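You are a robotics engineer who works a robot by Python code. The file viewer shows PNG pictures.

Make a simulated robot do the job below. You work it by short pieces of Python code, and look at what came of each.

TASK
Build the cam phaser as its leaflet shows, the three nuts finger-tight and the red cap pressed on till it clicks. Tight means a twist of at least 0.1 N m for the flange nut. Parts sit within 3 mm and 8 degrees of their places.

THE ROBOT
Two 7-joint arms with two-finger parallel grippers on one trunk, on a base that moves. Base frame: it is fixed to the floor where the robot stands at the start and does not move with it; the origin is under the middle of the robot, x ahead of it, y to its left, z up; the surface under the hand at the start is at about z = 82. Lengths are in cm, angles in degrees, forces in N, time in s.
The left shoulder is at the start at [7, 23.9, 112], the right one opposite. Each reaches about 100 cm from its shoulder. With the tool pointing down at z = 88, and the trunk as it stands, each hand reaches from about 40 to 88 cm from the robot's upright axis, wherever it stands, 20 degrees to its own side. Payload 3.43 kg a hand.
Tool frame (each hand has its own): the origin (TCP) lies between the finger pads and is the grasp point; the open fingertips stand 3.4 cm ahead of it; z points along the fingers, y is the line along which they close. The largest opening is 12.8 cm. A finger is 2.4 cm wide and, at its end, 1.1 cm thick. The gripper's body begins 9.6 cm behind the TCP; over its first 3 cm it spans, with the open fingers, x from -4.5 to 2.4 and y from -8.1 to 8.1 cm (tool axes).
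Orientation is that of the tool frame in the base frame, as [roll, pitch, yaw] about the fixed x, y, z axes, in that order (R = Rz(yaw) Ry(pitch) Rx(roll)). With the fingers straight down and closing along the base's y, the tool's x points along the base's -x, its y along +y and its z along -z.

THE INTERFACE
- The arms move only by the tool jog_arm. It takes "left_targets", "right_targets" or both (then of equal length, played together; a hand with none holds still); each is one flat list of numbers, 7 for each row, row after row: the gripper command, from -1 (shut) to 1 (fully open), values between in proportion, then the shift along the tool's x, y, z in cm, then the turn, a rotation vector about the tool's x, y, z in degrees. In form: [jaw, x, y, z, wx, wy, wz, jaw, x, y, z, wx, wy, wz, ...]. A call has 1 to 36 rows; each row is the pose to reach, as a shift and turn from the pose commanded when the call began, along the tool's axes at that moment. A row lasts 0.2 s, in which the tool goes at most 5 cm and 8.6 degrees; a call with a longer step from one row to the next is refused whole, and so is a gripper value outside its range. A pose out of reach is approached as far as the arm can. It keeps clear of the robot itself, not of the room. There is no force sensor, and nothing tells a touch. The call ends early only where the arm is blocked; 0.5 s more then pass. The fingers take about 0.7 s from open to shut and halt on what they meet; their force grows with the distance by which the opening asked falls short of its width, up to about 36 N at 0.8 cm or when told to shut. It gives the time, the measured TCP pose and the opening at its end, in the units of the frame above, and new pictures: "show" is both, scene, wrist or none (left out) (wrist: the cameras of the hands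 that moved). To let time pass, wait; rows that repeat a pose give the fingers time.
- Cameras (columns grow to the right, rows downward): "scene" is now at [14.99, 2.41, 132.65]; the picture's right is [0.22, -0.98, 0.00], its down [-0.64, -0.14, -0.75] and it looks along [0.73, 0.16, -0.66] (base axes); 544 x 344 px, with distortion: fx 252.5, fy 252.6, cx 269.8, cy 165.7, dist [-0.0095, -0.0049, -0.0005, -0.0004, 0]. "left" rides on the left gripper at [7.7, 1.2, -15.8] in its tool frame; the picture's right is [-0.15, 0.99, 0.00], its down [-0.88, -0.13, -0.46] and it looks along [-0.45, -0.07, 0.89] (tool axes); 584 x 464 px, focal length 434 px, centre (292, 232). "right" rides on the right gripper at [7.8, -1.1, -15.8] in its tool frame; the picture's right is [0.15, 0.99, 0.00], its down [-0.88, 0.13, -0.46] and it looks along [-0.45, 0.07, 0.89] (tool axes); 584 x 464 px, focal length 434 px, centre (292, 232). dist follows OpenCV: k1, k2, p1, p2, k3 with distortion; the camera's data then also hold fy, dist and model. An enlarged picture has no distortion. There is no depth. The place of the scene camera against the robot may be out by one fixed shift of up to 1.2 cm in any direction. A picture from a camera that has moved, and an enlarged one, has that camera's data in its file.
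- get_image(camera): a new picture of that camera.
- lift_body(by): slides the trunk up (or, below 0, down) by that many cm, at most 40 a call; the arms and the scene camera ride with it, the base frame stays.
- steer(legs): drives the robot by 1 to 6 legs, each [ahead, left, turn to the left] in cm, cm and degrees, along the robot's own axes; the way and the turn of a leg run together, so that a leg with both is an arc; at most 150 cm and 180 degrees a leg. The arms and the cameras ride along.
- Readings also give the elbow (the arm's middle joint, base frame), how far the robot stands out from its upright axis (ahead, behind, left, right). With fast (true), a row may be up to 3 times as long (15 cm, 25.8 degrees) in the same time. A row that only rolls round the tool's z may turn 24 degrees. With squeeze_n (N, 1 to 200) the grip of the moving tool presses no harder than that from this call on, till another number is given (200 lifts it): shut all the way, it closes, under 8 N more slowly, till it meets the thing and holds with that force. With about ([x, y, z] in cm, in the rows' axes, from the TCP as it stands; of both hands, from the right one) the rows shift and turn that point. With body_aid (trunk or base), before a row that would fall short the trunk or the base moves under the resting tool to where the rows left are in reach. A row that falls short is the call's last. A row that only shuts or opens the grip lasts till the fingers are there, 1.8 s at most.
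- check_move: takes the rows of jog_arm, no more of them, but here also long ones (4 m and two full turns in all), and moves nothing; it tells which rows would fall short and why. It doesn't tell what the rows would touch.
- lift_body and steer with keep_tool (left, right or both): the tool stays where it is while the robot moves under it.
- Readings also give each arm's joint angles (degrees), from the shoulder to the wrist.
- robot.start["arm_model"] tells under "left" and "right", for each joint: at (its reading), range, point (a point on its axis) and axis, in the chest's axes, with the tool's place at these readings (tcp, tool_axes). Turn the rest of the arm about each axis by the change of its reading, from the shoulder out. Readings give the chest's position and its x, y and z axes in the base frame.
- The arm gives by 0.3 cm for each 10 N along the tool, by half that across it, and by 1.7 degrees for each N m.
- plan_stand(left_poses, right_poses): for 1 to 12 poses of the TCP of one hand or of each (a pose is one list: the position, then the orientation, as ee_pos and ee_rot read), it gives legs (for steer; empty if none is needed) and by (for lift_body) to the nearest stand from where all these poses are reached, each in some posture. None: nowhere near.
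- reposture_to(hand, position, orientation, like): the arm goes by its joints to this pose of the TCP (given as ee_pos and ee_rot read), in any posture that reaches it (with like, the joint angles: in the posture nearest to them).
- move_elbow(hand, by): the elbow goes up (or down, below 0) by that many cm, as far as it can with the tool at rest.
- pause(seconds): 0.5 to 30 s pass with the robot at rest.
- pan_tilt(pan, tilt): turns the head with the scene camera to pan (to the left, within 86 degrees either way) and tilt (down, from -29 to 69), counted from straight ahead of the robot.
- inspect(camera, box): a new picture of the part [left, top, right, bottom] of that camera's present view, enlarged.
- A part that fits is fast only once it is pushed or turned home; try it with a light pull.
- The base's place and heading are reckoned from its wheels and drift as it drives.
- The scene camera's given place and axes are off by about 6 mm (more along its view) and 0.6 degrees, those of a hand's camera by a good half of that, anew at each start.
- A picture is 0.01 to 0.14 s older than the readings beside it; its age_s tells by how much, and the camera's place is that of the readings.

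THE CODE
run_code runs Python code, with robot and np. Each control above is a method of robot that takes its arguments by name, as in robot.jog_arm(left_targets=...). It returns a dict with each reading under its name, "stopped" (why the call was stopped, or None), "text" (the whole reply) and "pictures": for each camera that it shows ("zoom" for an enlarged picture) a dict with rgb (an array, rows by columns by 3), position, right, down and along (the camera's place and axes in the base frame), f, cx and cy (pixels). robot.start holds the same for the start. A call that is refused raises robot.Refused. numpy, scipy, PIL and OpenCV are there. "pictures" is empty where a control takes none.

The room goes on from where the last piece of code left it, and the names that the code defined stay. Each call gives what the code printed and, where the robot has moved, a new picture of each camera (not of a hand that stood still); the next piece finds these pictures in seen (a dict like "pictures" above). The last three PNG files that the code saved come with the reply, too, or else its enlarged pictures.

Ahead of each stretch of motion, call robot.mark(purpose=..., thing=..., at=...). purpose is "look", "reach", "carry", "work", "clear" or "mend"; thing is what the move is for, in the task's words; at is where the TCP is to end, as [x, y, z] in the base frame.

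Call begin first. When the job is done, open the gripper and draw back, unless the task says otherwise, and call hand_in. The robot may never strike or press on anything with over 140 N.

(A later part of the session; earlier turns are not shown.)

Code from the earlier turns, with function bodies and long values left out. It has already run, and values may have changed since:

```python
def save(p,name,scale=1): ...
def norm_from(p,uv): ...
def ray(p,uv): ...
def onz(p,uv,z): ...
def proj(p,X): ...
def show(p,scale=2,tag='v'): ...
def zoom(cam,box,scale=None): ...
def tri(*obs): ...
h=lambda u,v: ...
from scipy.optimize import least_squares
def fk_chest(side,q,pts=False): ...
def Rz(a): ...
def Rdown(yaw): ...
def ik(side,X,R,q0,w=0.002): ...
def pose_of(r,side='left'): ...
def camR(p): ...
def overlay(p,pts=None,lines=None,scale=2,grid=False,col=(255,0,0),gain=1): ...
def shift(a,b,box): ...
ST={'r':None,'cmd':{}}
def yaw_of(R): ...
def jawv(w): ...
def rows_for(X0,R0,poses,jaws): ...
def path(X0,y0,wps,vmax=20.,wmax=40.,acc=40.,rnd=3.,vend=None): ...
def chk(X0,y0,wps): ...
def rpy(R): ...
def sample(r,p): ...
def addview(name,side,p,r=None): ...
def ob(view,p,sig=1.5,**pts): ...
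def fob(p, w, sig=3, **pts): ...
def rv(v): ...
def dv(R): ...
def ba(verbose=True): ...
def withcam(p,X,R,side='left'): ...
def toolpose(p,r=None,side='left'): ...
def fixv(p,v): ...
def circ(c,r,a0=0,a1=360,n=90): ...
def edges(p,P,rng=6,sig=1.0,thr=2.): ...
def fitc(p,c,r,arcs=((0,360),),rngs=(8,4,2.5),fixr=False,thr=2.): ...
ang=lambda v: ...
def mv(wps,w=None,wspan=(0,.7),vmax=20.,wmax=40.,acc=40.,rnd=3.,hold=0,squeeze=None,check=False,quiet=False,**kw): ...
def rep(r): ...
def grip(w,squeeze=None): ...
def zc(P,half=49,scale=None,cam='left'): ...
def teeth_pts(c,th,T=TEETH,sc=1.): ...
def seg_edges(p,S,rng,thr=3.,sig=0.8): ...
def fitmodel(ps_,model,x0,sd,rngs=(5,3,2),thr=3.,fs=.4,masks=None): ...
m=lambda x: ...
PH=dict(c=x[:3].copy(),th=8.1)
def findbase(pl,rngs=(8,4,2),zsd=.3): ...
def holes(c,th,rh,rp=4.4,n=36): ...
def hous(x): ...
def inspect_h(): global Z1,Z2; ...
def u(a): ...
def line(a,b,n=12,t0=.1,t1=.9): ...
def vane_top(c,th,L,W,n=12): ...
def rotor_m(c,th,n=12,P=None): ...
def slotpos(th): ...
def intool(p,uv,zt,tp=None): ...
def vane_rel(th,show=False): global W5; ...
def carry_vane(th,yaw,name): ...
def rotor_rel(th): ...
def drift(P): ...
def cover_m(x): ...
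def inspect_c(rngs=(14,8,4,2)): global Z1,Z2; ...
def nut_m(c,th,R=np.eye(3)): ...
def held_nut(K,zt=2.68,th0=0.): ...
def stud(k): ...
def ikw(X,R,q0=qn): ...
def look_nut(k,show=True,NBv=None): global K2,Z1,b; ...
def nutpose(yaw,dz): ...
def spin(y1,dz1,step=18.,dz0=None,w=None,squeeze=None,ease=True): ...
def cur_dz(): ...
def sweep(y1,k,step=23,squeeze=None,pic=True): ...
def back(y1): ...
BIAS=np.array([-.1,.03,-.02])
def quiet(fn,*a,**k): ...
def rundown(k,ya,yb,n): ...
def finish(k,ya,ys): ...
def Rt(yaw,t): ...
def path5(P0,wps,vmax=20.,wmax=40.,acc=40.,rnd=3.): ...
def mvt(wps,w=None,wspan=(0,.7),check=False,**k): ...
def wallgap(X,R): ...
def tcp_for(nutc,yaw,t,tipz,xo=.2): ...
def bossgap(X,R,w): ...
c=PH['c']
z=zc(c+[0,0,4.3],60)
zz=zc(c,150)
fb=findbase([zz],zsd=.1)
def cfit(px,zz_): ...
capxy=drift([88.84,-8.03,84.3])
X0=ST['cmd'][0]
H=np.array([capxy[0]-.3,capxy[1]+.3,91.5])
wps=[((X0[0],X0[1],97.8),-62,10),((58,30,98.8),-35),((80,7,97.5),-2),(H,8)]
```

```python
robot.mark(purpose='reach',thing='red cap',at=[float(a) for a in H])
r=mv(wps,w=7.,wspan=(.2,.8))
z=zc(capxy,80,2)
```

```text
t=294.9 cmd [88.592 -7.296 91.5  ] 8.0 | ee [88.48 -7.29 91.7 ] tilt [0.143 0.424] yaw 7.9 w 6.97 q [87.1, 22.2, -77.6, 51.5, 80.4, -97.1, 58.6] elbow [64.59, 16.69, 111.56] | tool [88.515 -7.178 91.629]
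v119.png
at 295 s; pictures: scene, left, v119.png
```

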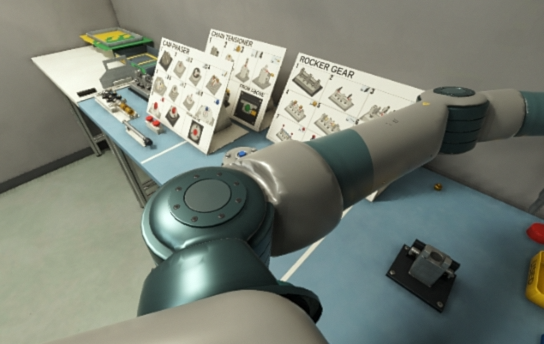

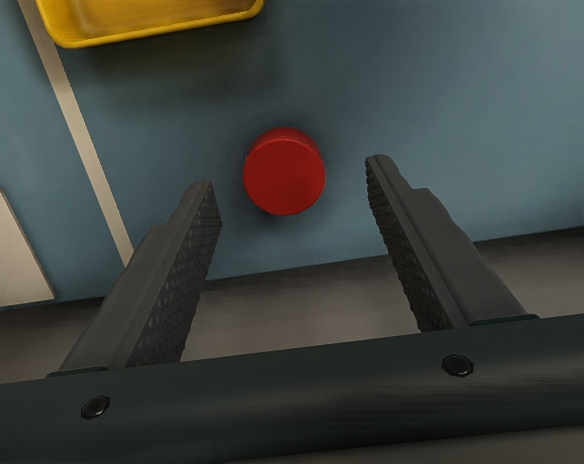

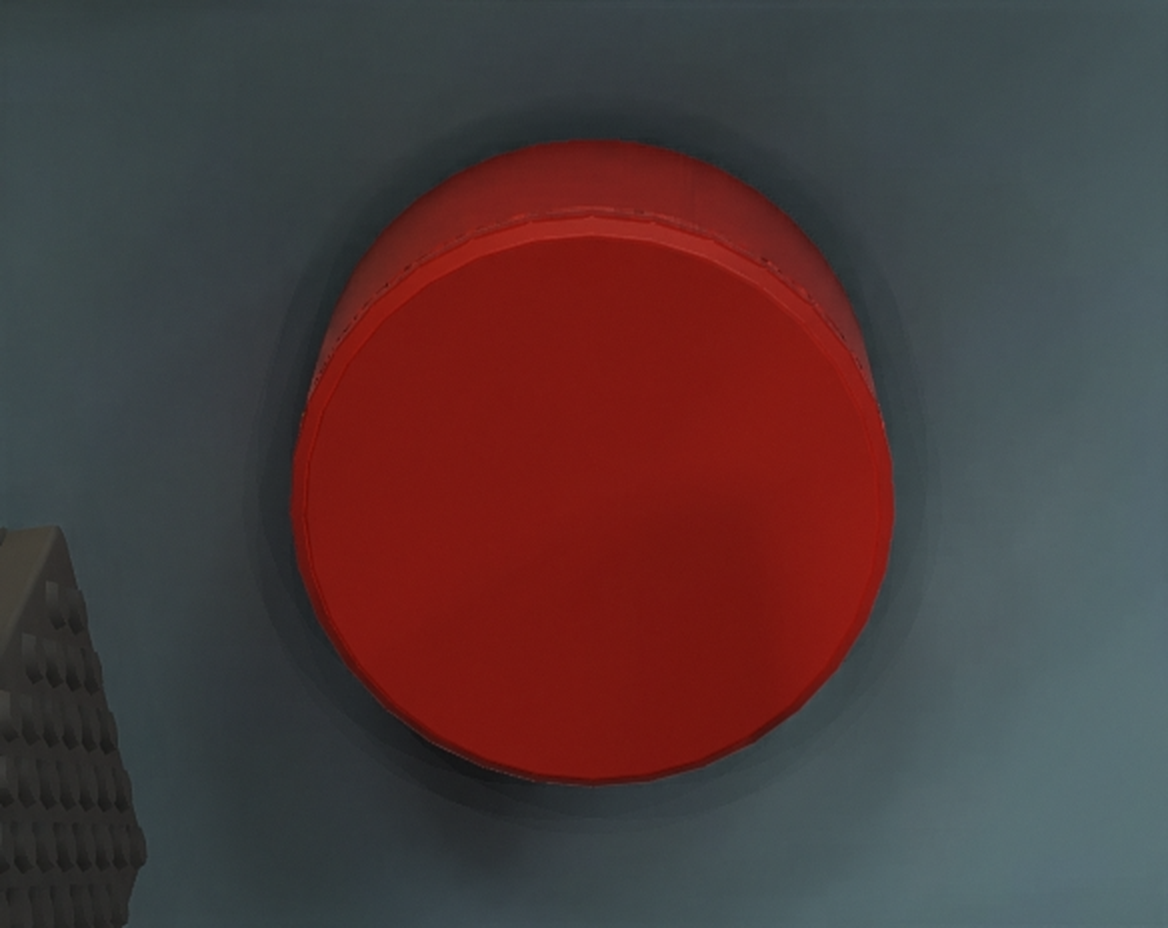

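```python
print(z['position'])
foot=[(592,139),(500,155),(690,157),(420,198),(770,203),(358,265),(832,275)]
cham=[(592,213),(291,500),(894,505),(592,786),(400,280),(780,275),(380,705),(800,708),(320,385),(866,385)]
top=[(592,236),(308,500),(877,505),(592,778),(440,276),(750,280)]
for nm,px,zs in(('foot',foot,[82.0]),('cham',cham,[83.9,84.1,84.3,84.5]),('top',top,[84.1,84.3,84.5,84.7])):
    for q in zs: print(nm,q,cfit(px,q))
```

```text
[ 80.858  -7.2   107.161]
foot 82.0 (array([89.265, -7.55 ,  2.269]), np.float64(0.004358254107400317))
cham 83.9 (array([89.434, -7.544,  2.342]), np.float64(0.025924042139560566))
cham 84.1 (array([89.361, -7.541,  2.321]), np.float64(0.025701141255370263))
cham 84.3 (array([89.287, -7.538,  2.301]), np.float64(0.025478240330371715))
cham 84.5 (array([89.213, -7.535,  2.281]), np.float64(0.025255339387382225))
top 84.1 (array([89.398, -7.544,  2.203]), np.float64(0.012557261987176549))
top 84.3 (array([89.324, -7.541,  2.184]), np.float64(0.012448355345340278))
top 84.5 (array([89.25 , -7.538,  2.165]), np.float64(0.01233944873632753))
top 84.7 (array([89.176, -7.535,  2.146]), np.float64(0.01223054208384422))
at 295 s; pictures: none, as the robot has not moved
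```

```python
G=np.array([89.31,-7.60,86.42])
print(wallgap(G,Rdown(8)))
wps=[((G[0],G[1],88.6),8,10),(G,8,5)]
n,t=mv(wps,w=5.8,check=True);print(n,t)
if 'every row is in reach' in t:
    robot.mark(purpose='reach',thing='red cap',at=[float(a) for a in G])
    r=mv(wps,w=5.8,rnd=1.5)
    z=zc([89.27,-7.54,84.3],100,2)
```

```text
(np.float64(2.6708407472707734), np.float64(2.227279293858544))
5 every row is in reach
t=296.9 cmd [89.31 -7.6  86.42] 8.0 | ee [89.33 -7.57 86.42] tilt [ 0.113 -0.085] yaw 8.0 w 5.86 q [83.4, 20.6, -77.5, 47.6, 78.5, -92.9, 56.1] elbow [63.98, 15.73, 108.94] | tool [89.338 -7.548 86.435]
v120.png
at 297 s; pictures: scene, left, v120.png
```

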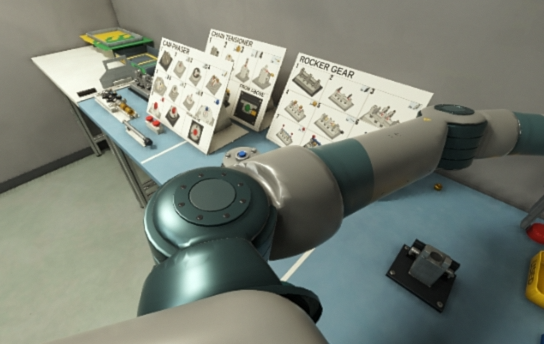

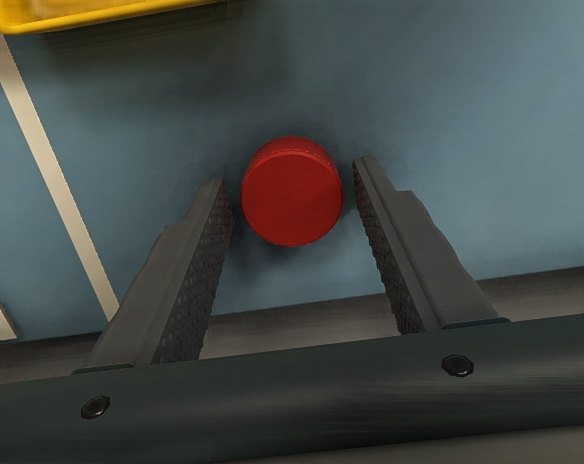

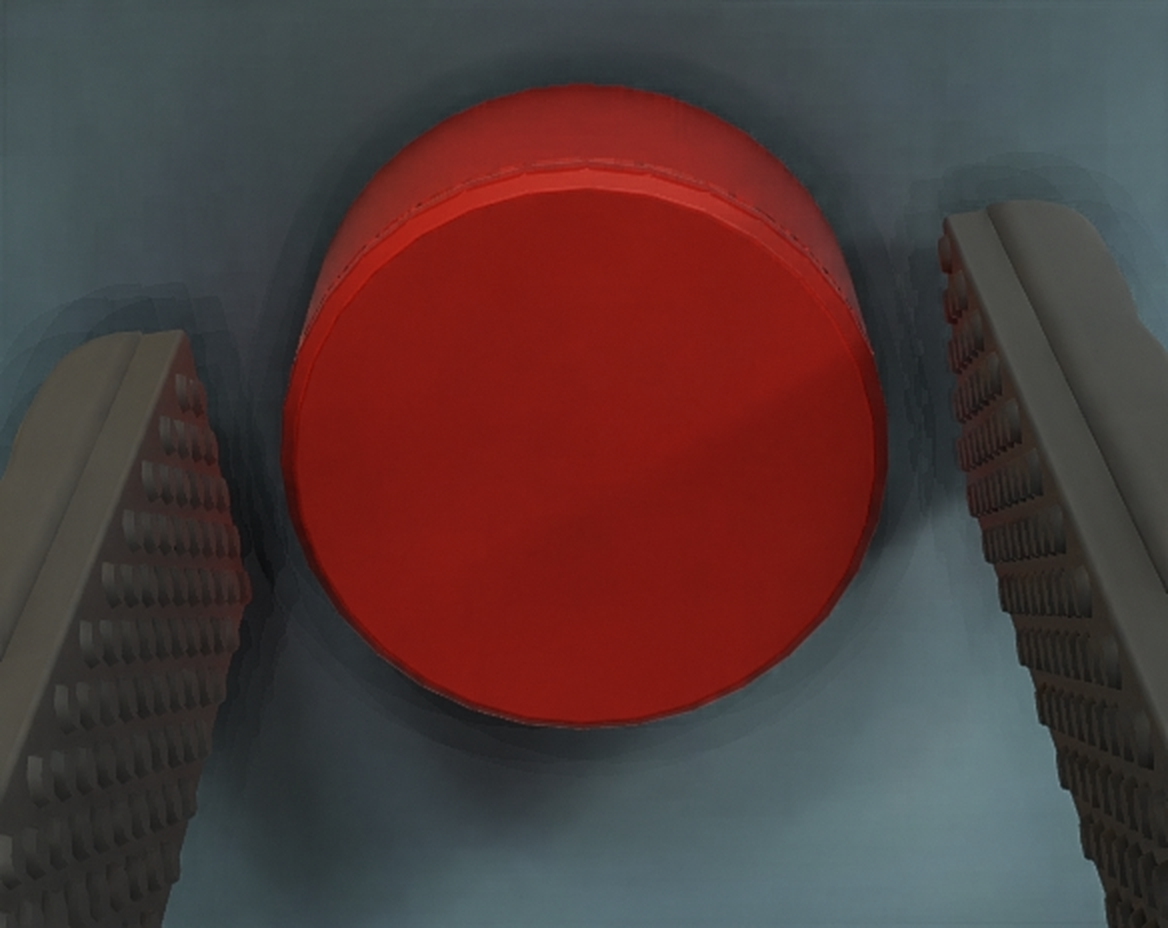

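```python
foot=[(586,84),(490,100),(690,103),(410,148),(770,156),(352,210),(826,228)]
cham=[(586,166),(282,440),(888,440),(586,729),(400,228),(780,228),(370,640),(800,640),(305,335),(866,335)]
top=[(586,189),(297,445),(874,445),(586,721),(440,226),(740,228)]
for nm,px,zs in(('foot',foot,[82.0]),('cham',cham,[84.1,84.3,84.5]),('top',top,[84.3,84.5,84.7])):
    for q in zs: print(nm,q,cfit(px,q))
r=grip(3.3,200)
z=zc([89.27,-7.54,84.3],100,2)
```

```text
foot 82.0 (array([89.202, -7.532,  2.232]), np.float64(0.01599053911181425))
cham 84.1 (array([89.33 , -7.529,  2.317]), np.float64(0.029385521912461243))
cham 84.3 (array([89.245, -7.528,  2.292]), np.float64(0.029056779077747397))
cham 84.5 (array([89.16 , -7.527,  2.266]), np.float64(0.028728036245248667))
top 84.3 (array([89.307, -7.528,  2.185]), np.float64(0.009145358439245133))
top 84.5 (array([89.221, -7.527,  2.16 ]), np.float64(0.009041889601571818))
top 84.7 (array([89.135, -7.526,  2.136]), np.float64(0.008938420771512856))
t=297.6 cmd [89.31 -7.6  86.42] 8.0 | ee [89.26 -7.55 86.45] tilt [0.099 0.014] yaw 8.0 w 4.47 q [83.4, 20.6, -77.5, 47.5, 78.4, -92.9, 56.0] elbow [63.98, 15.73, 108.94] | tool [89.312 -7.504 86.456]
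v121.png
at 298 s; pictures: scene, left, v121.png
```

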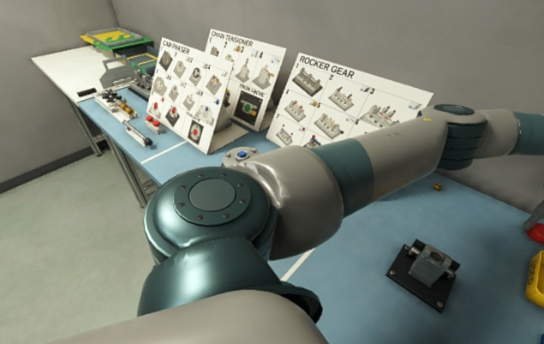

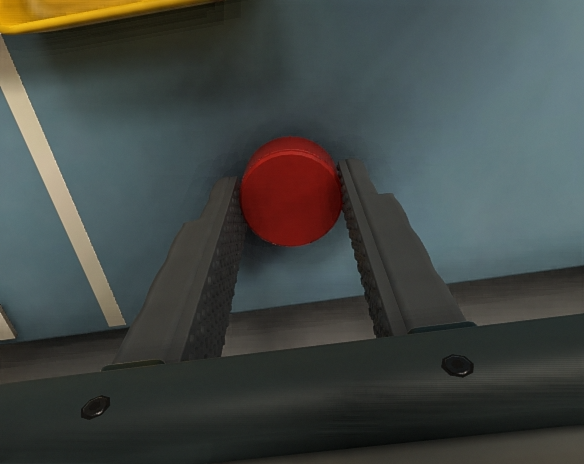

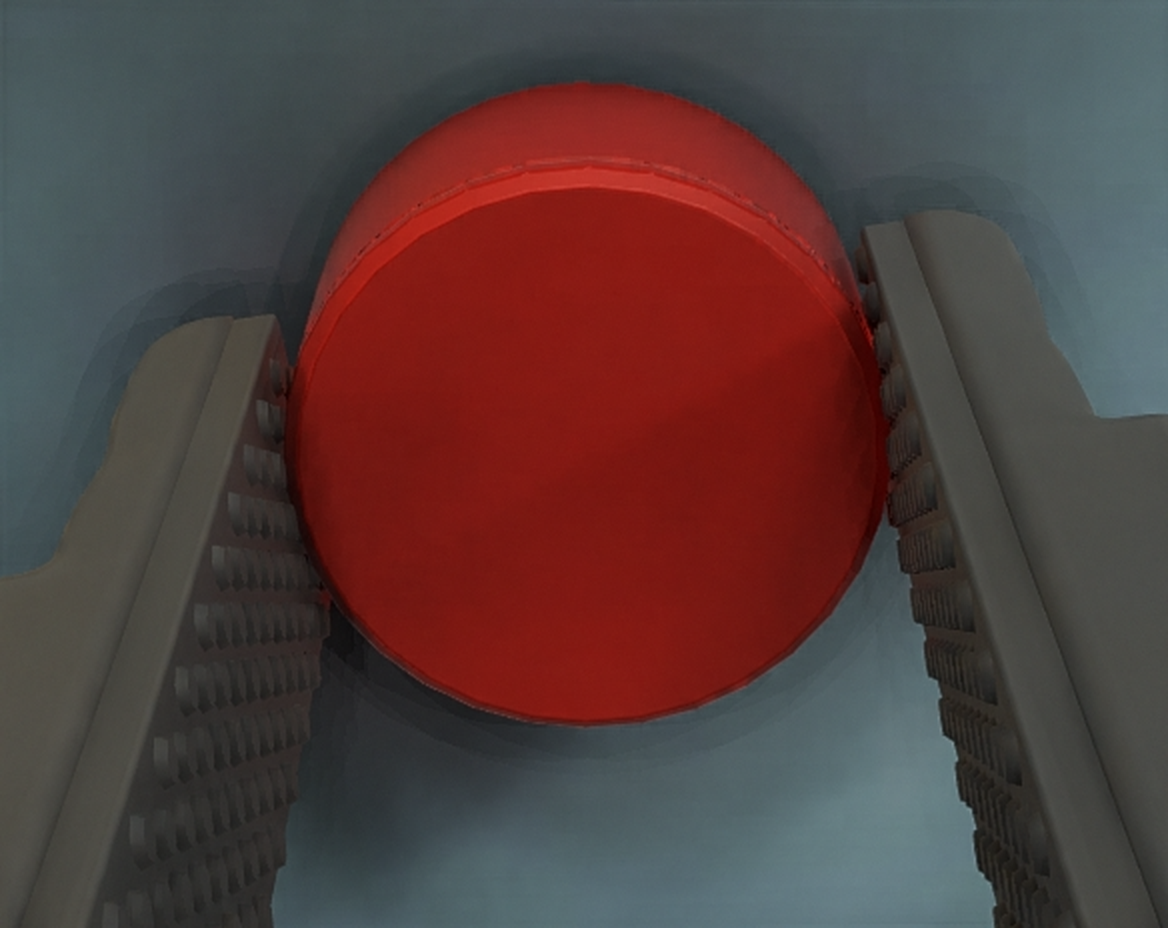

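```python
def capfit(z,zt=2.13,r0=2.28):
    X,R=ST['tp'];c0=X+R@np.array([.08,0,zt])
    return c0
cham=[(586,165),(284,440),(888,440),(586,727),(400,226),(780,226),(370,638),(800,638),(307,335),(866,335)]
foot=[(586,82),(490,98),(690,101),(410,146),(770,154),(352,210),(826,226)]
def tfit(px,zt):
    W=intool(z,np.array(px)/2,zt)[:,:2]
    s=least_squares(lambda x:np.linalg.norm(W-x[:2],axis=1)-x[2],np.r_[W.mean(0),1]);return s.x,np.abs(s.fun).max()
for zt in(2.0,2.13,2.25):print(zt,tfit(cham,zt))
print(tfit(foot,4.45))
z_grip=z;tp_grip=ST['tp']
off=Rdown(8)@np.array([.08,-.01,0])
T=PH['c']+[0,0,0]-off-BIAS
Hc=np.array([T[0],T[1],96.0]);print(Hc)
X0=ST['cmd'][0]
wps=[((X0[0]-.2,X0[1]+.2,92),8,14),((80,7,98),8),((58,30,99.3),8),((Hc[0],Hc[1],98.6),8),(Hc,8,6)]
n,t=mv(wps,check=True);print(n,t)
if 'every row is in reach' in t:
    robot.mark(purpose='carry',thing='red cap',at=[float(a) for a in Hc])
    r=mv(wps)
    z=zc(PH['c']+[0,0,2],170,2)
```

```text
2.0 (array([0.151, 0.001, 2.269]), np.float64(0.02920566190267193))
2.13 (array([ 0.097, -0.007,  2.286]), np.float64(0.02942189241295745))
2.25 (array([ 0.046, -0.015,  2.301]), np.float64(0.029621489734212414))
(array([ 0.147, -0.011,  2.226]), np.float64(0.013071962292481754))
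[46.274 54.354 96.   ]
24 every row is in reach
t=302.8 cmd [46.274 54.354 96.   ] 8.0 | ee [46.07 54.41 96.2 ] tilt [ 0.014 -0.099] yaw 8.0 w 4.47 q [82.3, 128.2, -75.6, 123.4, 98.6, -94.1, 26.3] elbow [13.04, 61.63, 117.05] | tool [46.078 54.419 96.253]
v122.png
at 303 s; pictures: scene, left, v122.png
```

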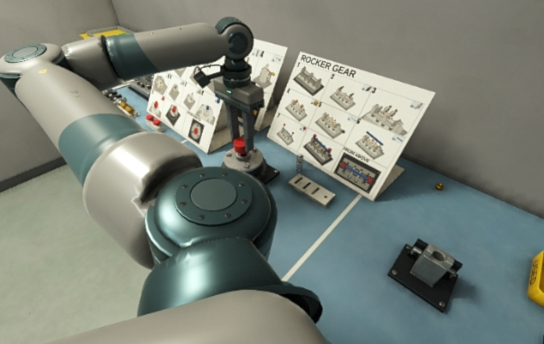

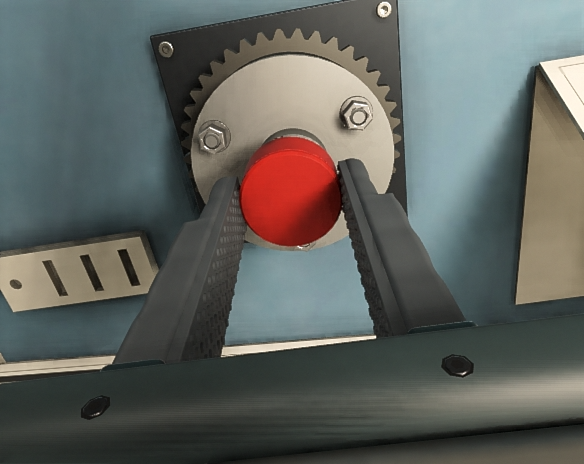

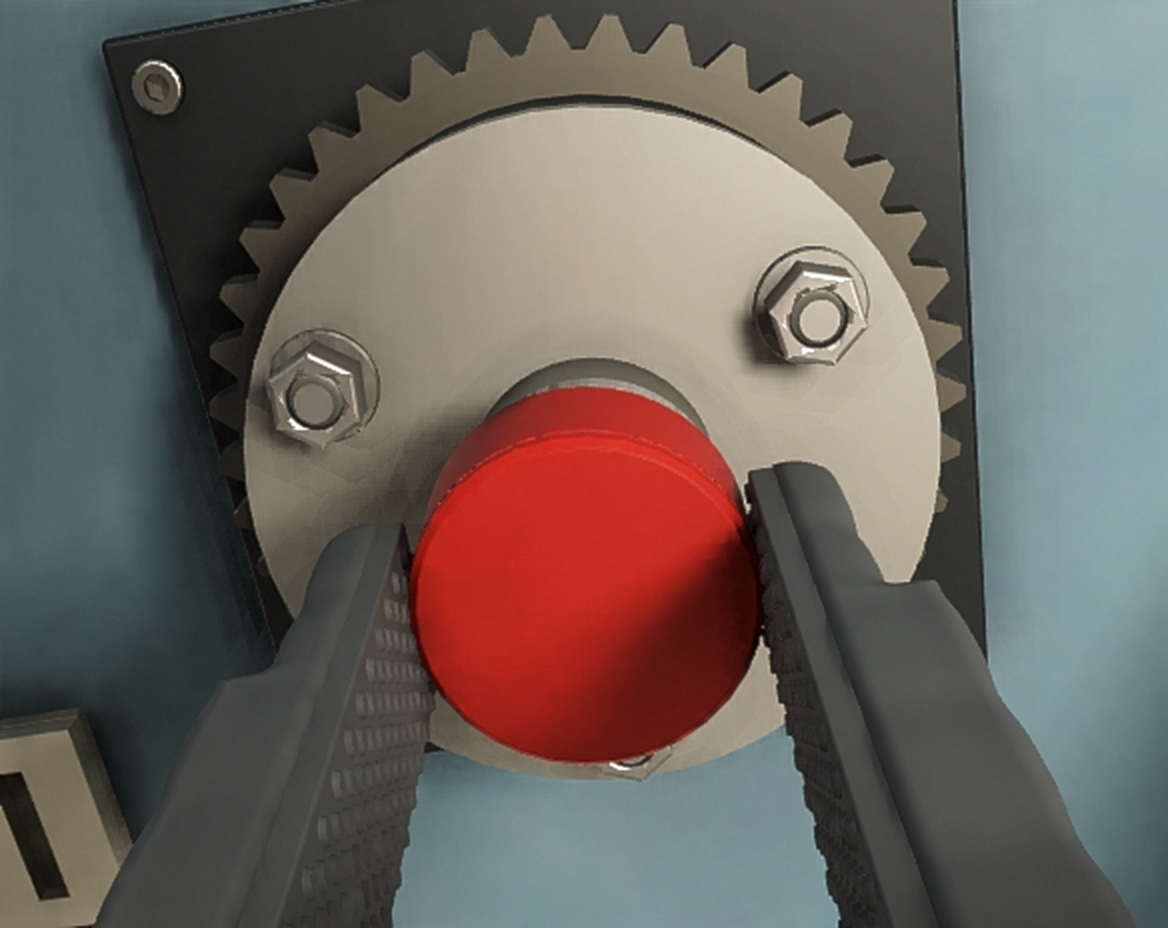

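```python
c=PH['c']
print(findbase([z],zsd=.1))
print('cover',fitc(z,c+[0,0,2.78],5.7,arcs=((95,150),(230,285)),rngs=(12,6,3)))
print('cover manual',cfit([(590,107),(245,440),(941,440),(590,781),(350,200),(835,198),(290,625),(915,578)],c[2]+2.78))
z=zc(c+[0,0,4.6],90)
X,R=ST['tp']
cc=X+R@np.array([.1,-.01,2.13])
f=fitc(z,cc,2.285,arcs=((-60,70),(130,250)),rngs=(6,3,2));print(f,R.T@(f[0]-X))
print('boss foot',fitc(z,c+[0,0,2.78],2.15,arcs=((140,235),),rngs=(12,6,3)))
print(overlay(z,lines=[(circ(c+[0,0,2.78],2.1),(0,255,0)),(circ(f[0],f[1]),(255,255,0)),(circ(c+[0,0,4.18],2.0),(0,255,255)),(circ(X+R@np.array([.1,-.01,4.45]),2.28),(255,255,255))],scale=2))
```

```text
(array([46.079, 54.418, 85.857,  8.342]), (183, 203, 0.01))
cover (array([46.11 , 54.497, 88.56 ]), np.float64(5.622788010317518), 0.0008847581159185935, 36)
cover manual (array([46.131, 54.492,  5.653]), np.float64(0.08021628189150132))
(array([46.014, 54.406, 94.123]), np.float64(2.28823763720329), 0.0038493612950329936, 67) [ 0.069 -0.003  2.13 ]
boss foot (array([46.152, 54.5  , 88.56 ]), np.float64(2.02050497936193), 0.0017784844794899168, 31)
v123.png
at 303 s; pictures: v123.png
```

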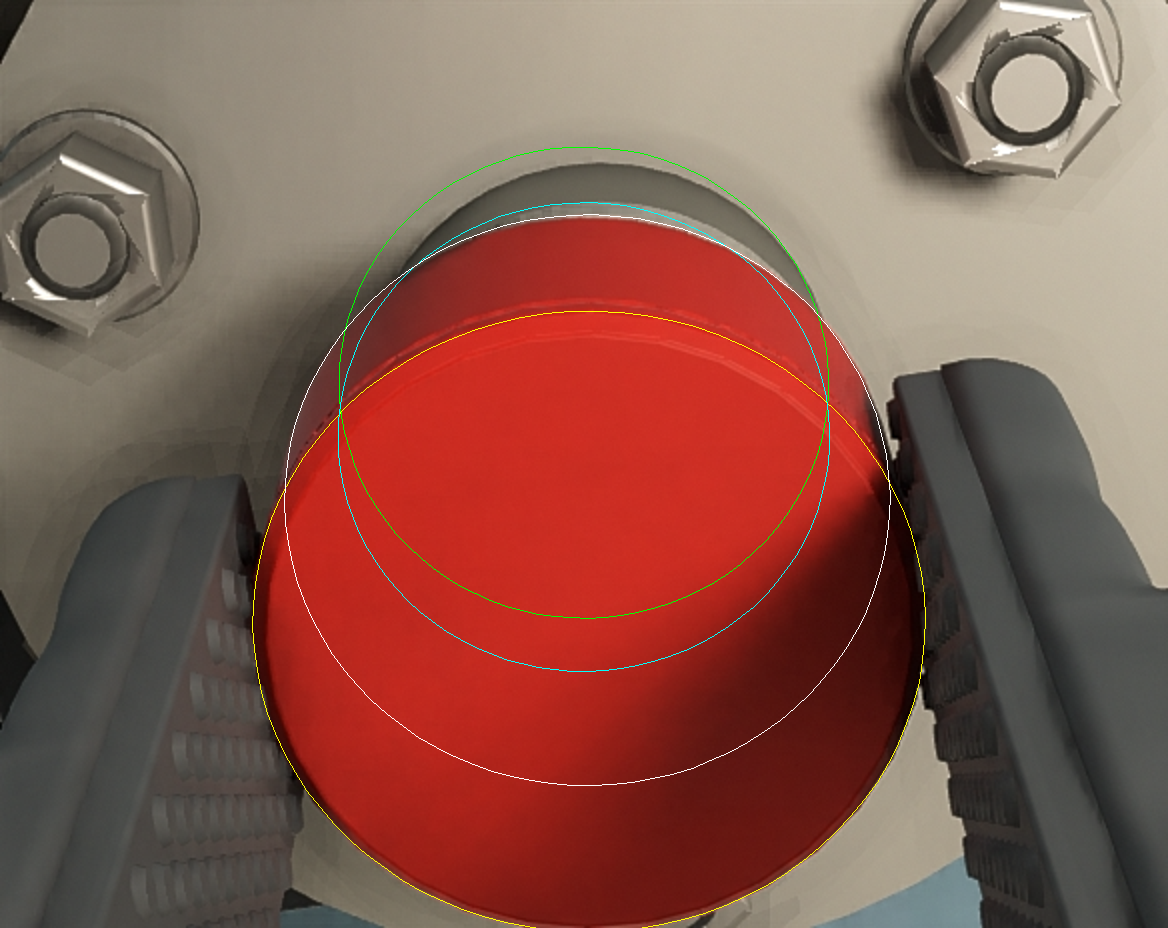

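```python
P=np.array([46.28,54.49,94.65])
robot.mark(purpose='carry',thing='red cap',at=[float(a) for a in P])
r=mv([(P,8,3)])
zz=zc(c+[0,0,2],170)
print(findbase([zz],zsd=.1))
f1=fitc(zz,np.array([46.11,54.5,c[2]+2.78]),5.62,arcs=((95,285),),rngs=(6,3,2));print('cover',f1)
z=zc(c+[0,0,4.6],95)
X,R=ST['tp']
cc=X+R@np.array([.07,0,2.13])
f=fitc(z,cc,2.285,arcs=((-60,70),(130,250)),rngs=(6,3,2));print(f,R.T@(f[0]-X))
print('boss foot',fitc(z,np.array([46.13,54.5,c[2]+2.78]),2.02,arcs=((150,225),),rngs=(4,3),fixr=True))
print(overlay(z,lines=[(circ(np.array([46.13,54.5,c[2]+2.78]),2.02),(0,255,0)),(circ(f[0],f[1]),(255,255,0))],scale=2))
```

```text
t=304.0 cmd [46.28 54.49 94.65] 8.0 | ee [46.19 54.46 94.67] tilt [ 0.014 -0.099] yaw 8.0 w 4.47 q [82.4, 128.4, -78.2, 123.6, 97.2, -92.1, 26.1] elbow [12.9, 62.04, 116.83] | tool [46.071 54.51  94.712]
(array([46.053, 54.394, 85.755,  8.375]), (168, 190, 0.02))
cover (array([46.045, 54.471, 88.56 ]), np.float64(5.597765454563049), 0.006179938152254039, 63)
(array([46.006, 54.494, 92.582]), np.float64(2.2865264704892314), 0.005570794982509453, 73) [ 0.068 -0.006  2.13 ]
boss foot (array([46.102, 54.468, 88.56 ]), np.float64(2.0200000749805227), 0.00023876380516352214, 24)
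v124.png
at 304 s; pictures: scene, left, v124.png
```

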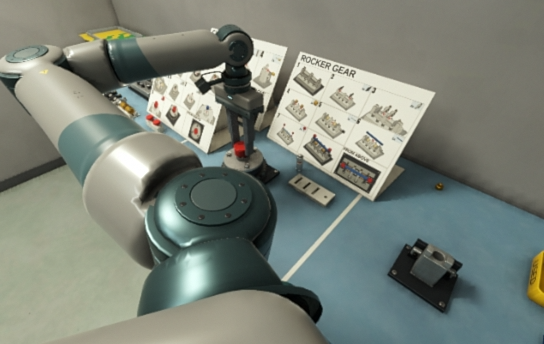

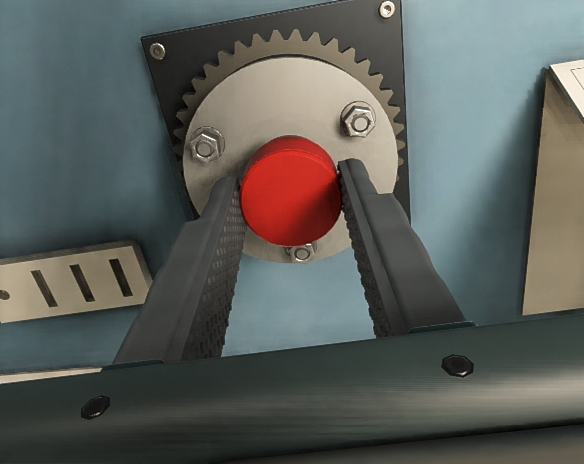

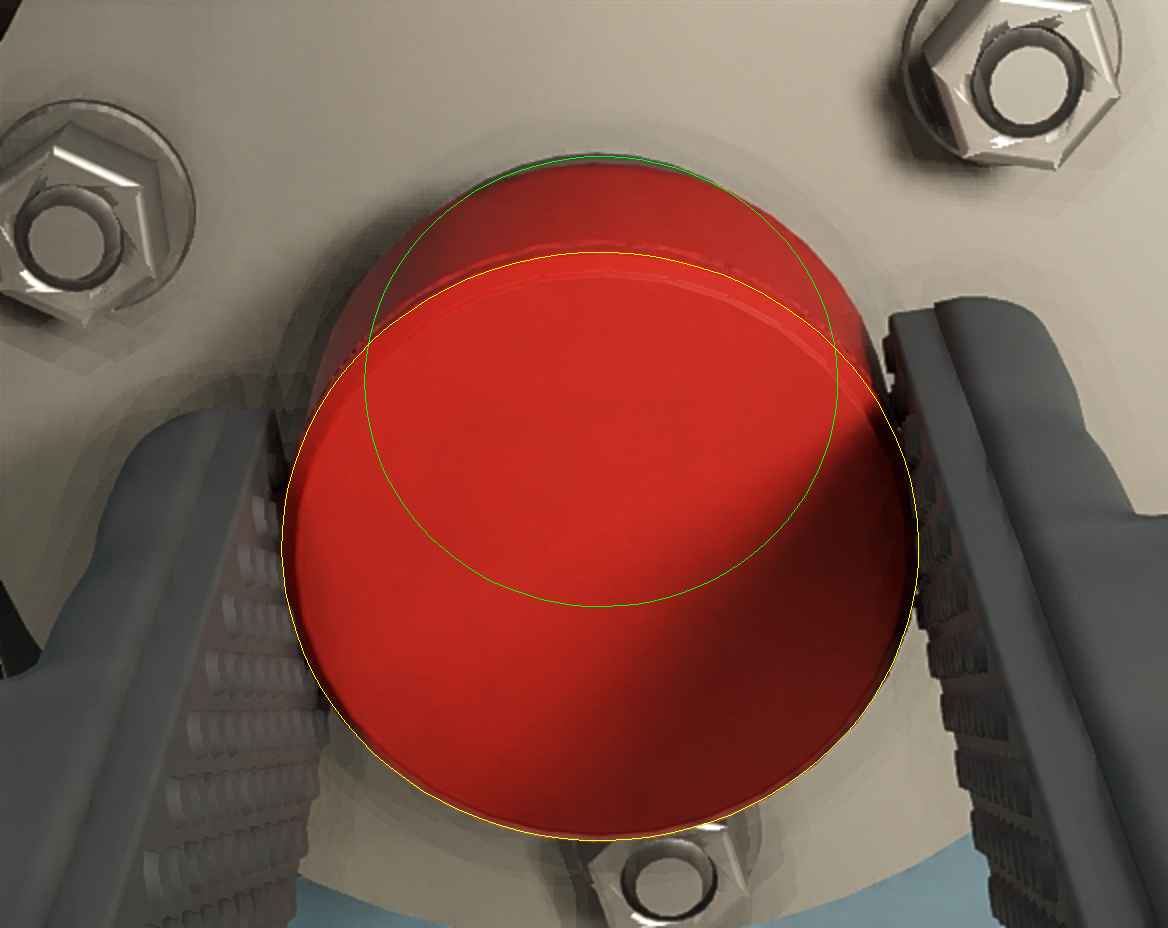

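```python
def capstate(tag=''):
    zz=zc(c+[0,0,2],170);fb=findbase([zz],zsd=.1)[0]
    z=zc(c+[0,0,4.6],95);X,R=ST['tp']
    f=fitc(z,X+R@np.array([.07,0,2.13]),2.285,arcs=((-60,70),(130,250)),rngs=(8,4,2))
    print(tag,'base',fb,'tool-cmd',X-ST['cmd'][0],'cap',f,'in tool',R.T@(f[0]-X))
    print(overlay(z,lines=[(circ(np.array([fb[0],fb[1]+.075,fb[2]+2.78]),2.27,130,250),(0,255,0)),(circ(f[0],f[1]),(255,255,0))],scale=2))
    return z
P=np.array([46.35,54.47,93.35])
robot.mark(purpose='carry',thing='red cap',at=[float(a) for a in P])
r=mv([((46.35,54.47,94.45),8,1.5),(P,8,1.5)],rnd=.1)
z=capstate()
```

```text
t=305.5 cmd [46.35 54.47 93.35] 8.0 | ee [46.24 54.45 93.34] tilt [-0.085 -0.113] yaw 8.0 w 4.47 q [82.3, 128.0, -80.4, 123.6, 96.0, -90.3, 26.2] elbow [12.98, 62.1, 116.77] | tool [46.259 54.525 93.335]
 base [46.124 54.427 85.712  8.369] tool-cmd [-0.091  0.055 -0.015] cap (array([46.195, 54.511, 91.205]), np.float64(2.2890993953664274), 0.0035708142088388684, 78) in tool [ 0.065 -0.006  2.13 ]
v125.png
at 305 s; pictures: scene, left, v125.png
```

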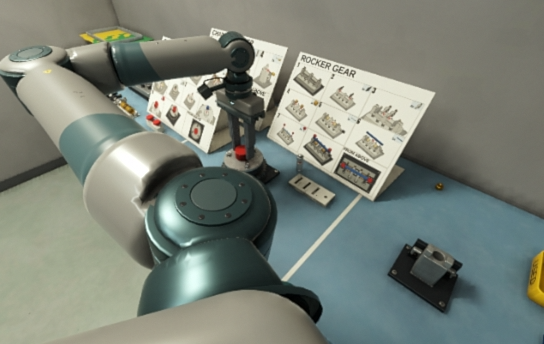

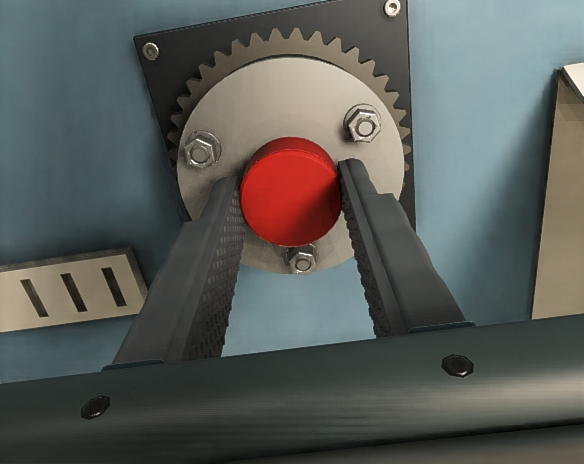

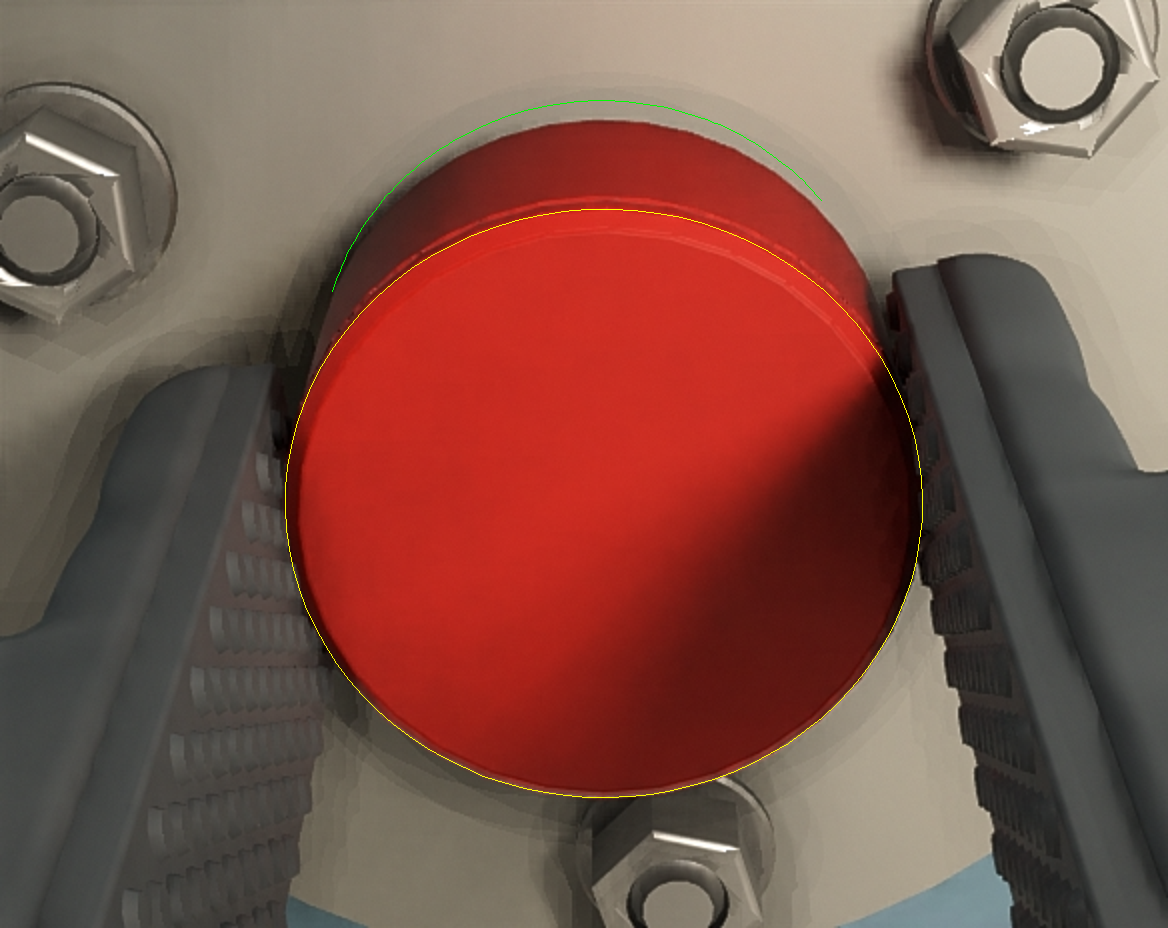

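```python
P=np.array([46.30,54.46,92.2])
robot.mark(purpose='work',thing='red cap',at=[float(a) for a in P])
r=mv([(P,8,1.2)],hold=1)
print(r['text'][:300])
z=capstate()
```

```text
t=306.7 cmd [46.3  54.46 92.2 ] 8.0 | ee [46.19 54.4  93.  ] tilt [-0.  0.] yaw 8.1 w 4.47 q [83.8, 128.0, -82.5, 123.7, 94.7, -89.9, 26.2] elbow [13.04, 62.11, 116.24] | tool [46.177 54.412 92.976]
clock: 306.7
left_ee_pos: [46.19, 54.4, 93.0]
left_ee_rot: [180.0, 0.0, -171.9]
left_gripper_width: 4.47
left_joint angles: [83.8, 128.0, -82.5, 123.7, 94.7, -89.9, 26.2]
left_elbow: [13.04, 62.11, 116.24]
right_ee_pos: [29.34, -52.74, 117.93]
right_ee_rot: [180.0, 0.0, 127.8]
right_gripper_width: 1
 base [46.094 54.324 85.742  8.445] tool-cmd [-0.123 -0.048  0.776] cap (array([46.121, 54.401, 90.846]), np.float64(2.2919817216709943), 0.004308320080013139, 77) in tool [ 0.064 -0.006  2.13 ]
v126.png
at 307 s; pictures: scene, left, v126.png
```

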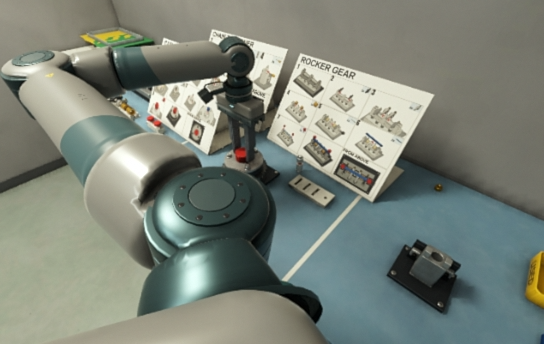

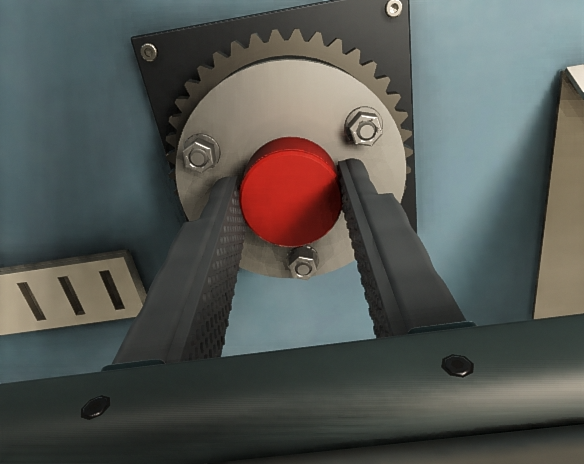

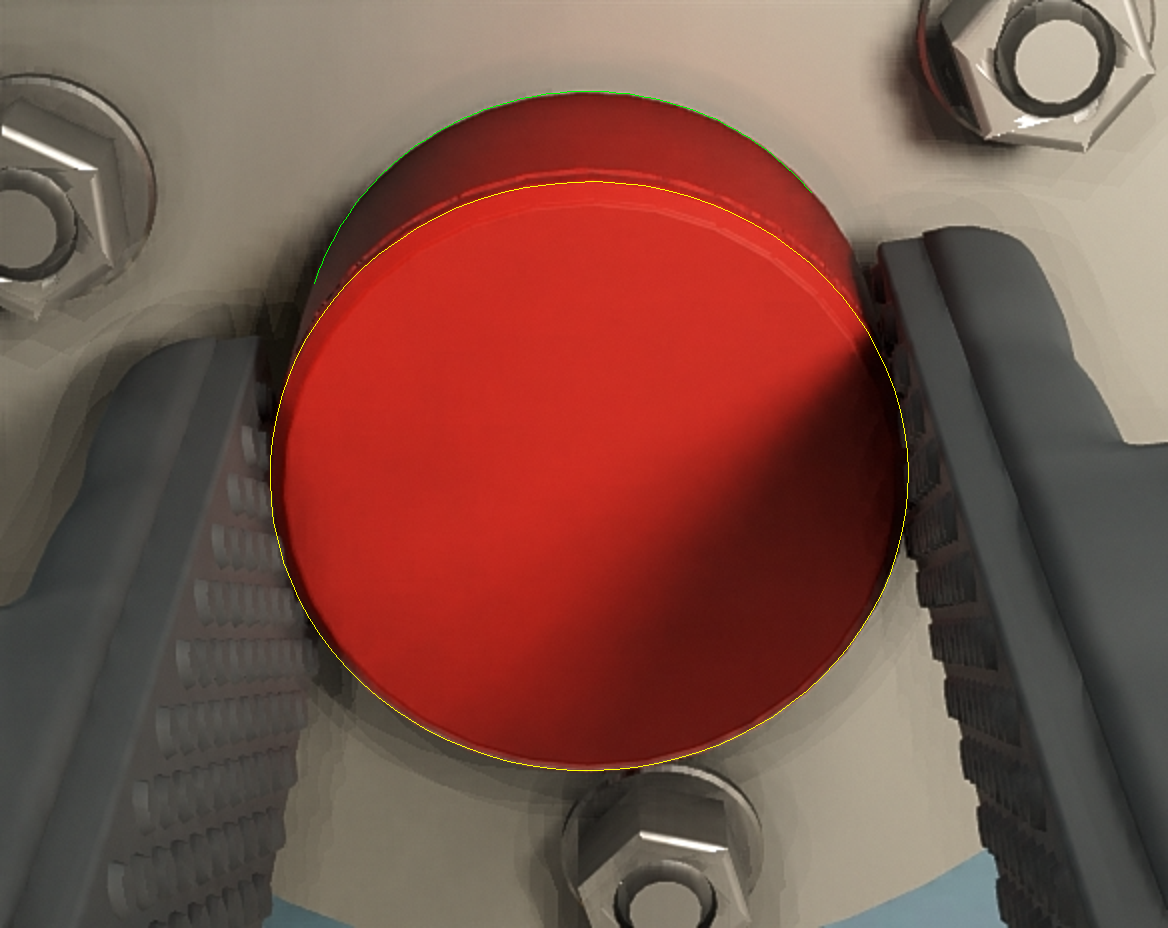

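```python
import cv2
def boxpic(): return zoom('left',[150,60,434,286])
b_press=boxpic()
P=np.array([46.30,54.46,93.2])
robot.mark(purpose='work',thing='red cap',at=[float(a) for a in P])
r=mv([(P,8,1.5)],hold=1)
b_pull=boxpic()
z=capstate()
def relscale(a,b):
    A=cv2.cvtColor(a['rgb'],cv2.COLOR_RGB2GRAY).astype(np.float32);B=cv2.cvtColor(b['rgb'],cv2.COLOR_RGB2GRAY).astype(np.float32)
    out=[]
    for P_ in [c+[0,0,3.6]+4.4*np.r_[u(t)[:2],0] for t in (128.4,248.4,8.4)]:
        p=withcam(a,*tp_press);x,y=proj(p,P_)[0].astype(int);k=34
        T=A[y-k:y+k,x-k:x+k];S=B[max(0,y-k-14):y+k+14,max(0,x-k-14):x+k+14]
        if T.shape!=(2*k,2*k) or S.shape!=(2*k+28,2*k+28): out.append(None);continue
        m=cv2.matchTemplate(S,T,cv2.TM_CCOEFF_NORMED);j,i=np.unravel_index(m.argmax(),m.shape)
        sx=sy=0
        if 0<i<28 and 0<j<28:
            sx=.5*(m[j,i-1]-m[j,i+1])/(m[j,i-1]-2*m[j,i]+m[j,i+1]);sy=.5*(m[j-1,i]-m[j+1,i])/(m[j-1,i]-2*m[j,i]+m[j+1,i])
        out.append((x,y,round(i+sx-14,2),round(j+sy-14,2),round(float(m.max()),3)))
    return out
tp_press=ST['tp']
print(relscale(b_press,b_pull))
```

```text
t=307.8 cmd [46.3  54.46 93.2 ] 8.0 | ee [46.19 54.42 93.  ] tilt [ 0.014 -0.099] yaw 8.1 w 4.47 q [83.5, 128.3, -82.0, 124.0, 95.0, -90.0, 26.2] elbow [13.02, 61.86, 116.38] | tool [46.215 54.492 93.034]
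 base [46.133 54.397 85.789  8.46 ] tool-cmd [-0.085  0.032 -0.166] cap (array([46.157, 54.474, 90.904]), np.float64(2.2911347551767274), 0.004465012651413414, 79) in tool [ 0.064 -0.009  2.13 ]
v127.png
[(np.int64(442), np.int64(141), np.float64(-0.2), np.float64(-0.03), 0.987), (np.int64(99), np.int64(196), np.float64(-0.05), np.float64(-0.01), 0.993), None]
at 308 s; pictures: scene, v127.png
```

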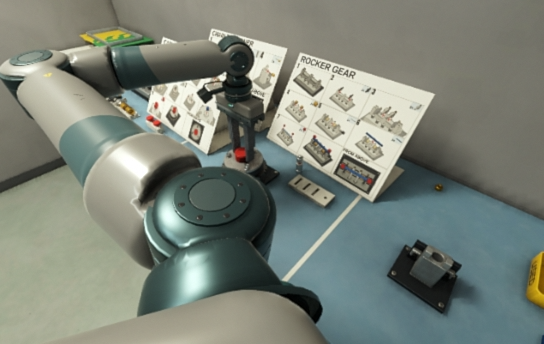

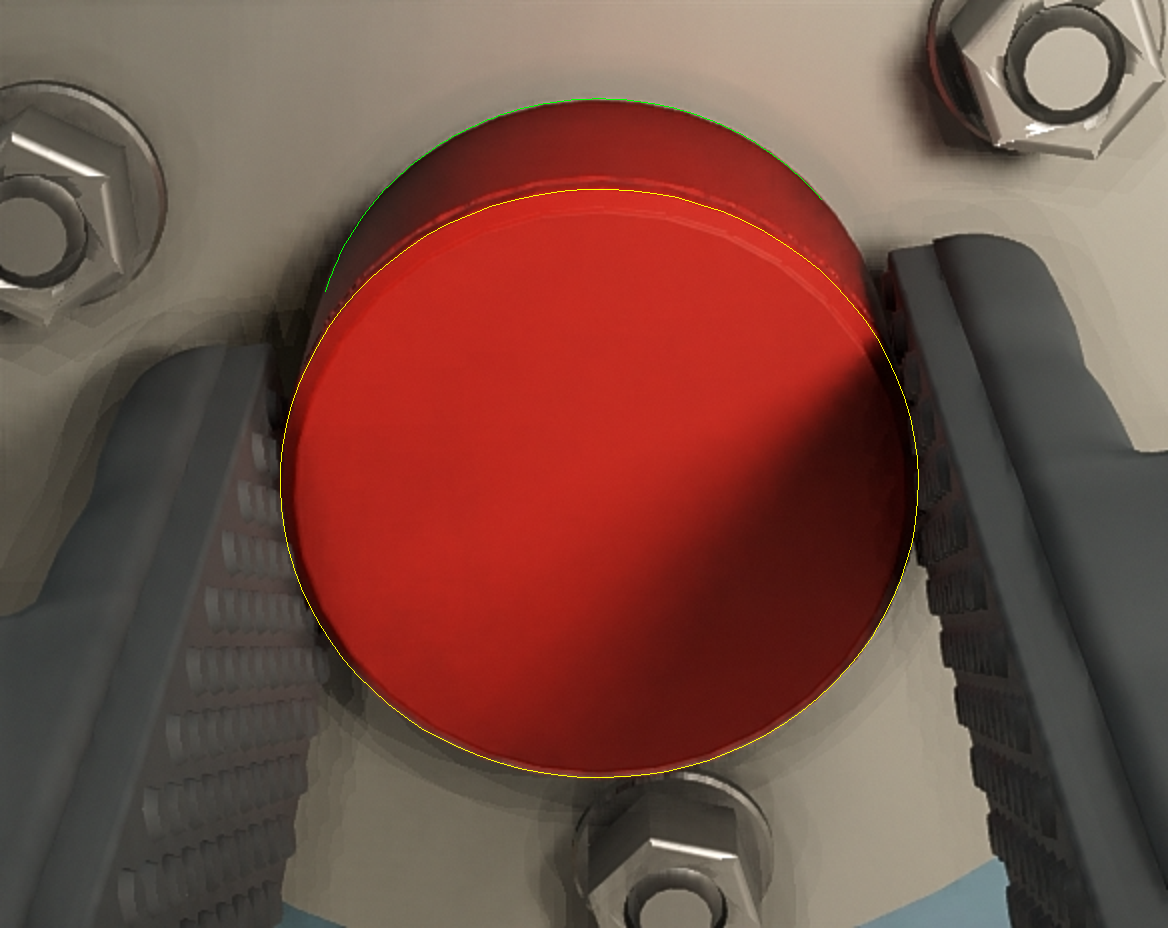

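```python
P=np.array([46.30,54.46,93.35])
robot.mark(purpose='work',thing='red cap',at=[float(a) for a in P])
r=mv([(P,8,1.)],hold=2)
b_pull2=boxpic()
print(relscale(b_press,b_pull2))
zz=zc(c+[0,0,2],170);print(findbase([zz],zsd=.1), ST['tp'][0]-ST['cmd'][0])
```

```text
t=308.5 cmd [46.3  54.46 93.35] 8.0 | ee [46.17 54.48 93.42] tilt [-0.085 -0.113] yaw 8.1 w 4.47 q [83.4, 128.1, -81.4, 123.9, 95.3, -90.4, 26.3] elbow [13.18, 62.24, 116.72] | tool [46.201 54.484 93.437]
[(np.int64(442), np.int64(141), np.float64(-3.03), np.float64(-6.41), 0.939), (np.int64(99), np.int64(196), np.float64(3.03), np.float64(-7.1), 0.941), None]
(array([46.065, 54.394, 85.799,  8.443]), (153, 171, 0.02)) [-0.099  0.024  0.087]
at 309 s; pictures: scene, left, 466_zoom.png, 467_zoom.png
```

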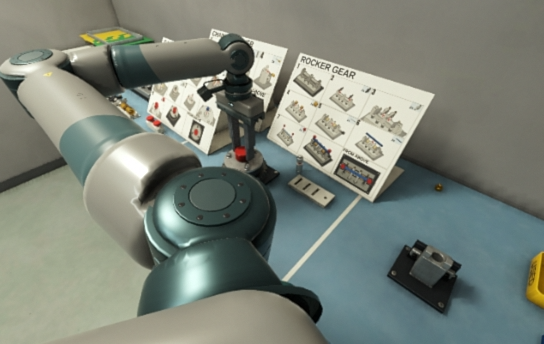

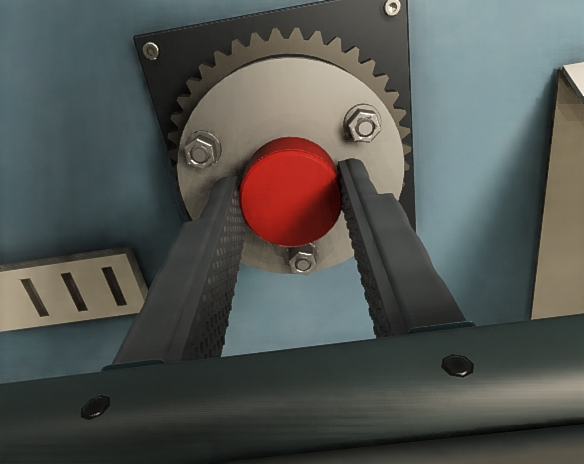

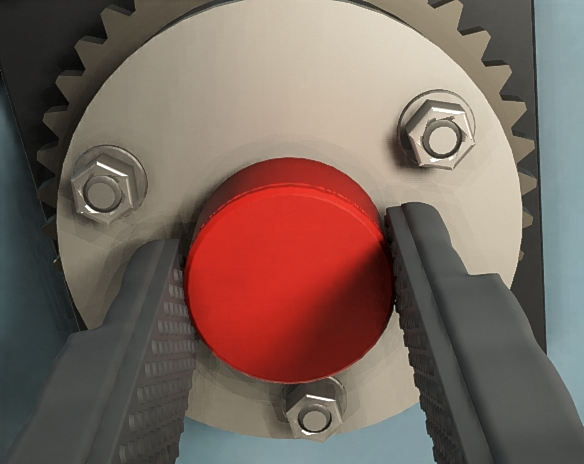

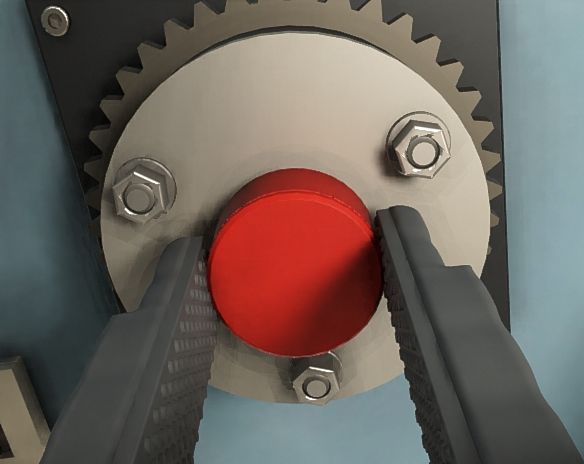

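```python
P=np.array([46.30,54.46,95.3])
robot.mark(purpose='mend',thing='red cap',at=[float(a) for a in P])
r=mv([(P,8,3.)])
zz=zc(c+[0,0,2],170);fb=findbase([zz],zsd=.1)[0];print(fb)
z=zc(c+[0,0,4.6],95);X,R=ST['tp']
f=fitc(z,X+R@np.array([.07,0,2.13]),2.285,arcs=((-60,70),(130,250)),rngs=(6,3,2));print(f,R.T@(f[0]-X))
print('boss foot',fitc(z,np.array([fb[0],fb[1]+.075,fb[2]+2.78]),2.0,arcs=((150,225),),rngs=(5,3),fixr=True))
print(show(z,2))
```

```text
t=309.8 cmd [46.3  54.46 95.3 ] 8.0 | ee [46.12 54.53 95.37] tilt [-0.085 -0.113] yaw 8.1 w 4.47 q [83.5, 128.0, -78.0, 123.4, 97.2, -93.3, 26.2] elbow [13.24, 61.98, 116.67] | tool [46.13  54.488 95.386]
[45.977 54.323 85.775  8.41 ]
(array([46.066, 54.472, 93.255]), np.float64(2.286378729094026), 0.004370121309123398, 68) [ 0.068 -0.004  2.13 ]
boss foot (array([46.012, 54.404, 88.555]), np.float64(2.0000002673635002), 0.0010096532257780622, 25)
v128.png
at 310 s; pictures: scene, left, v128.png
```

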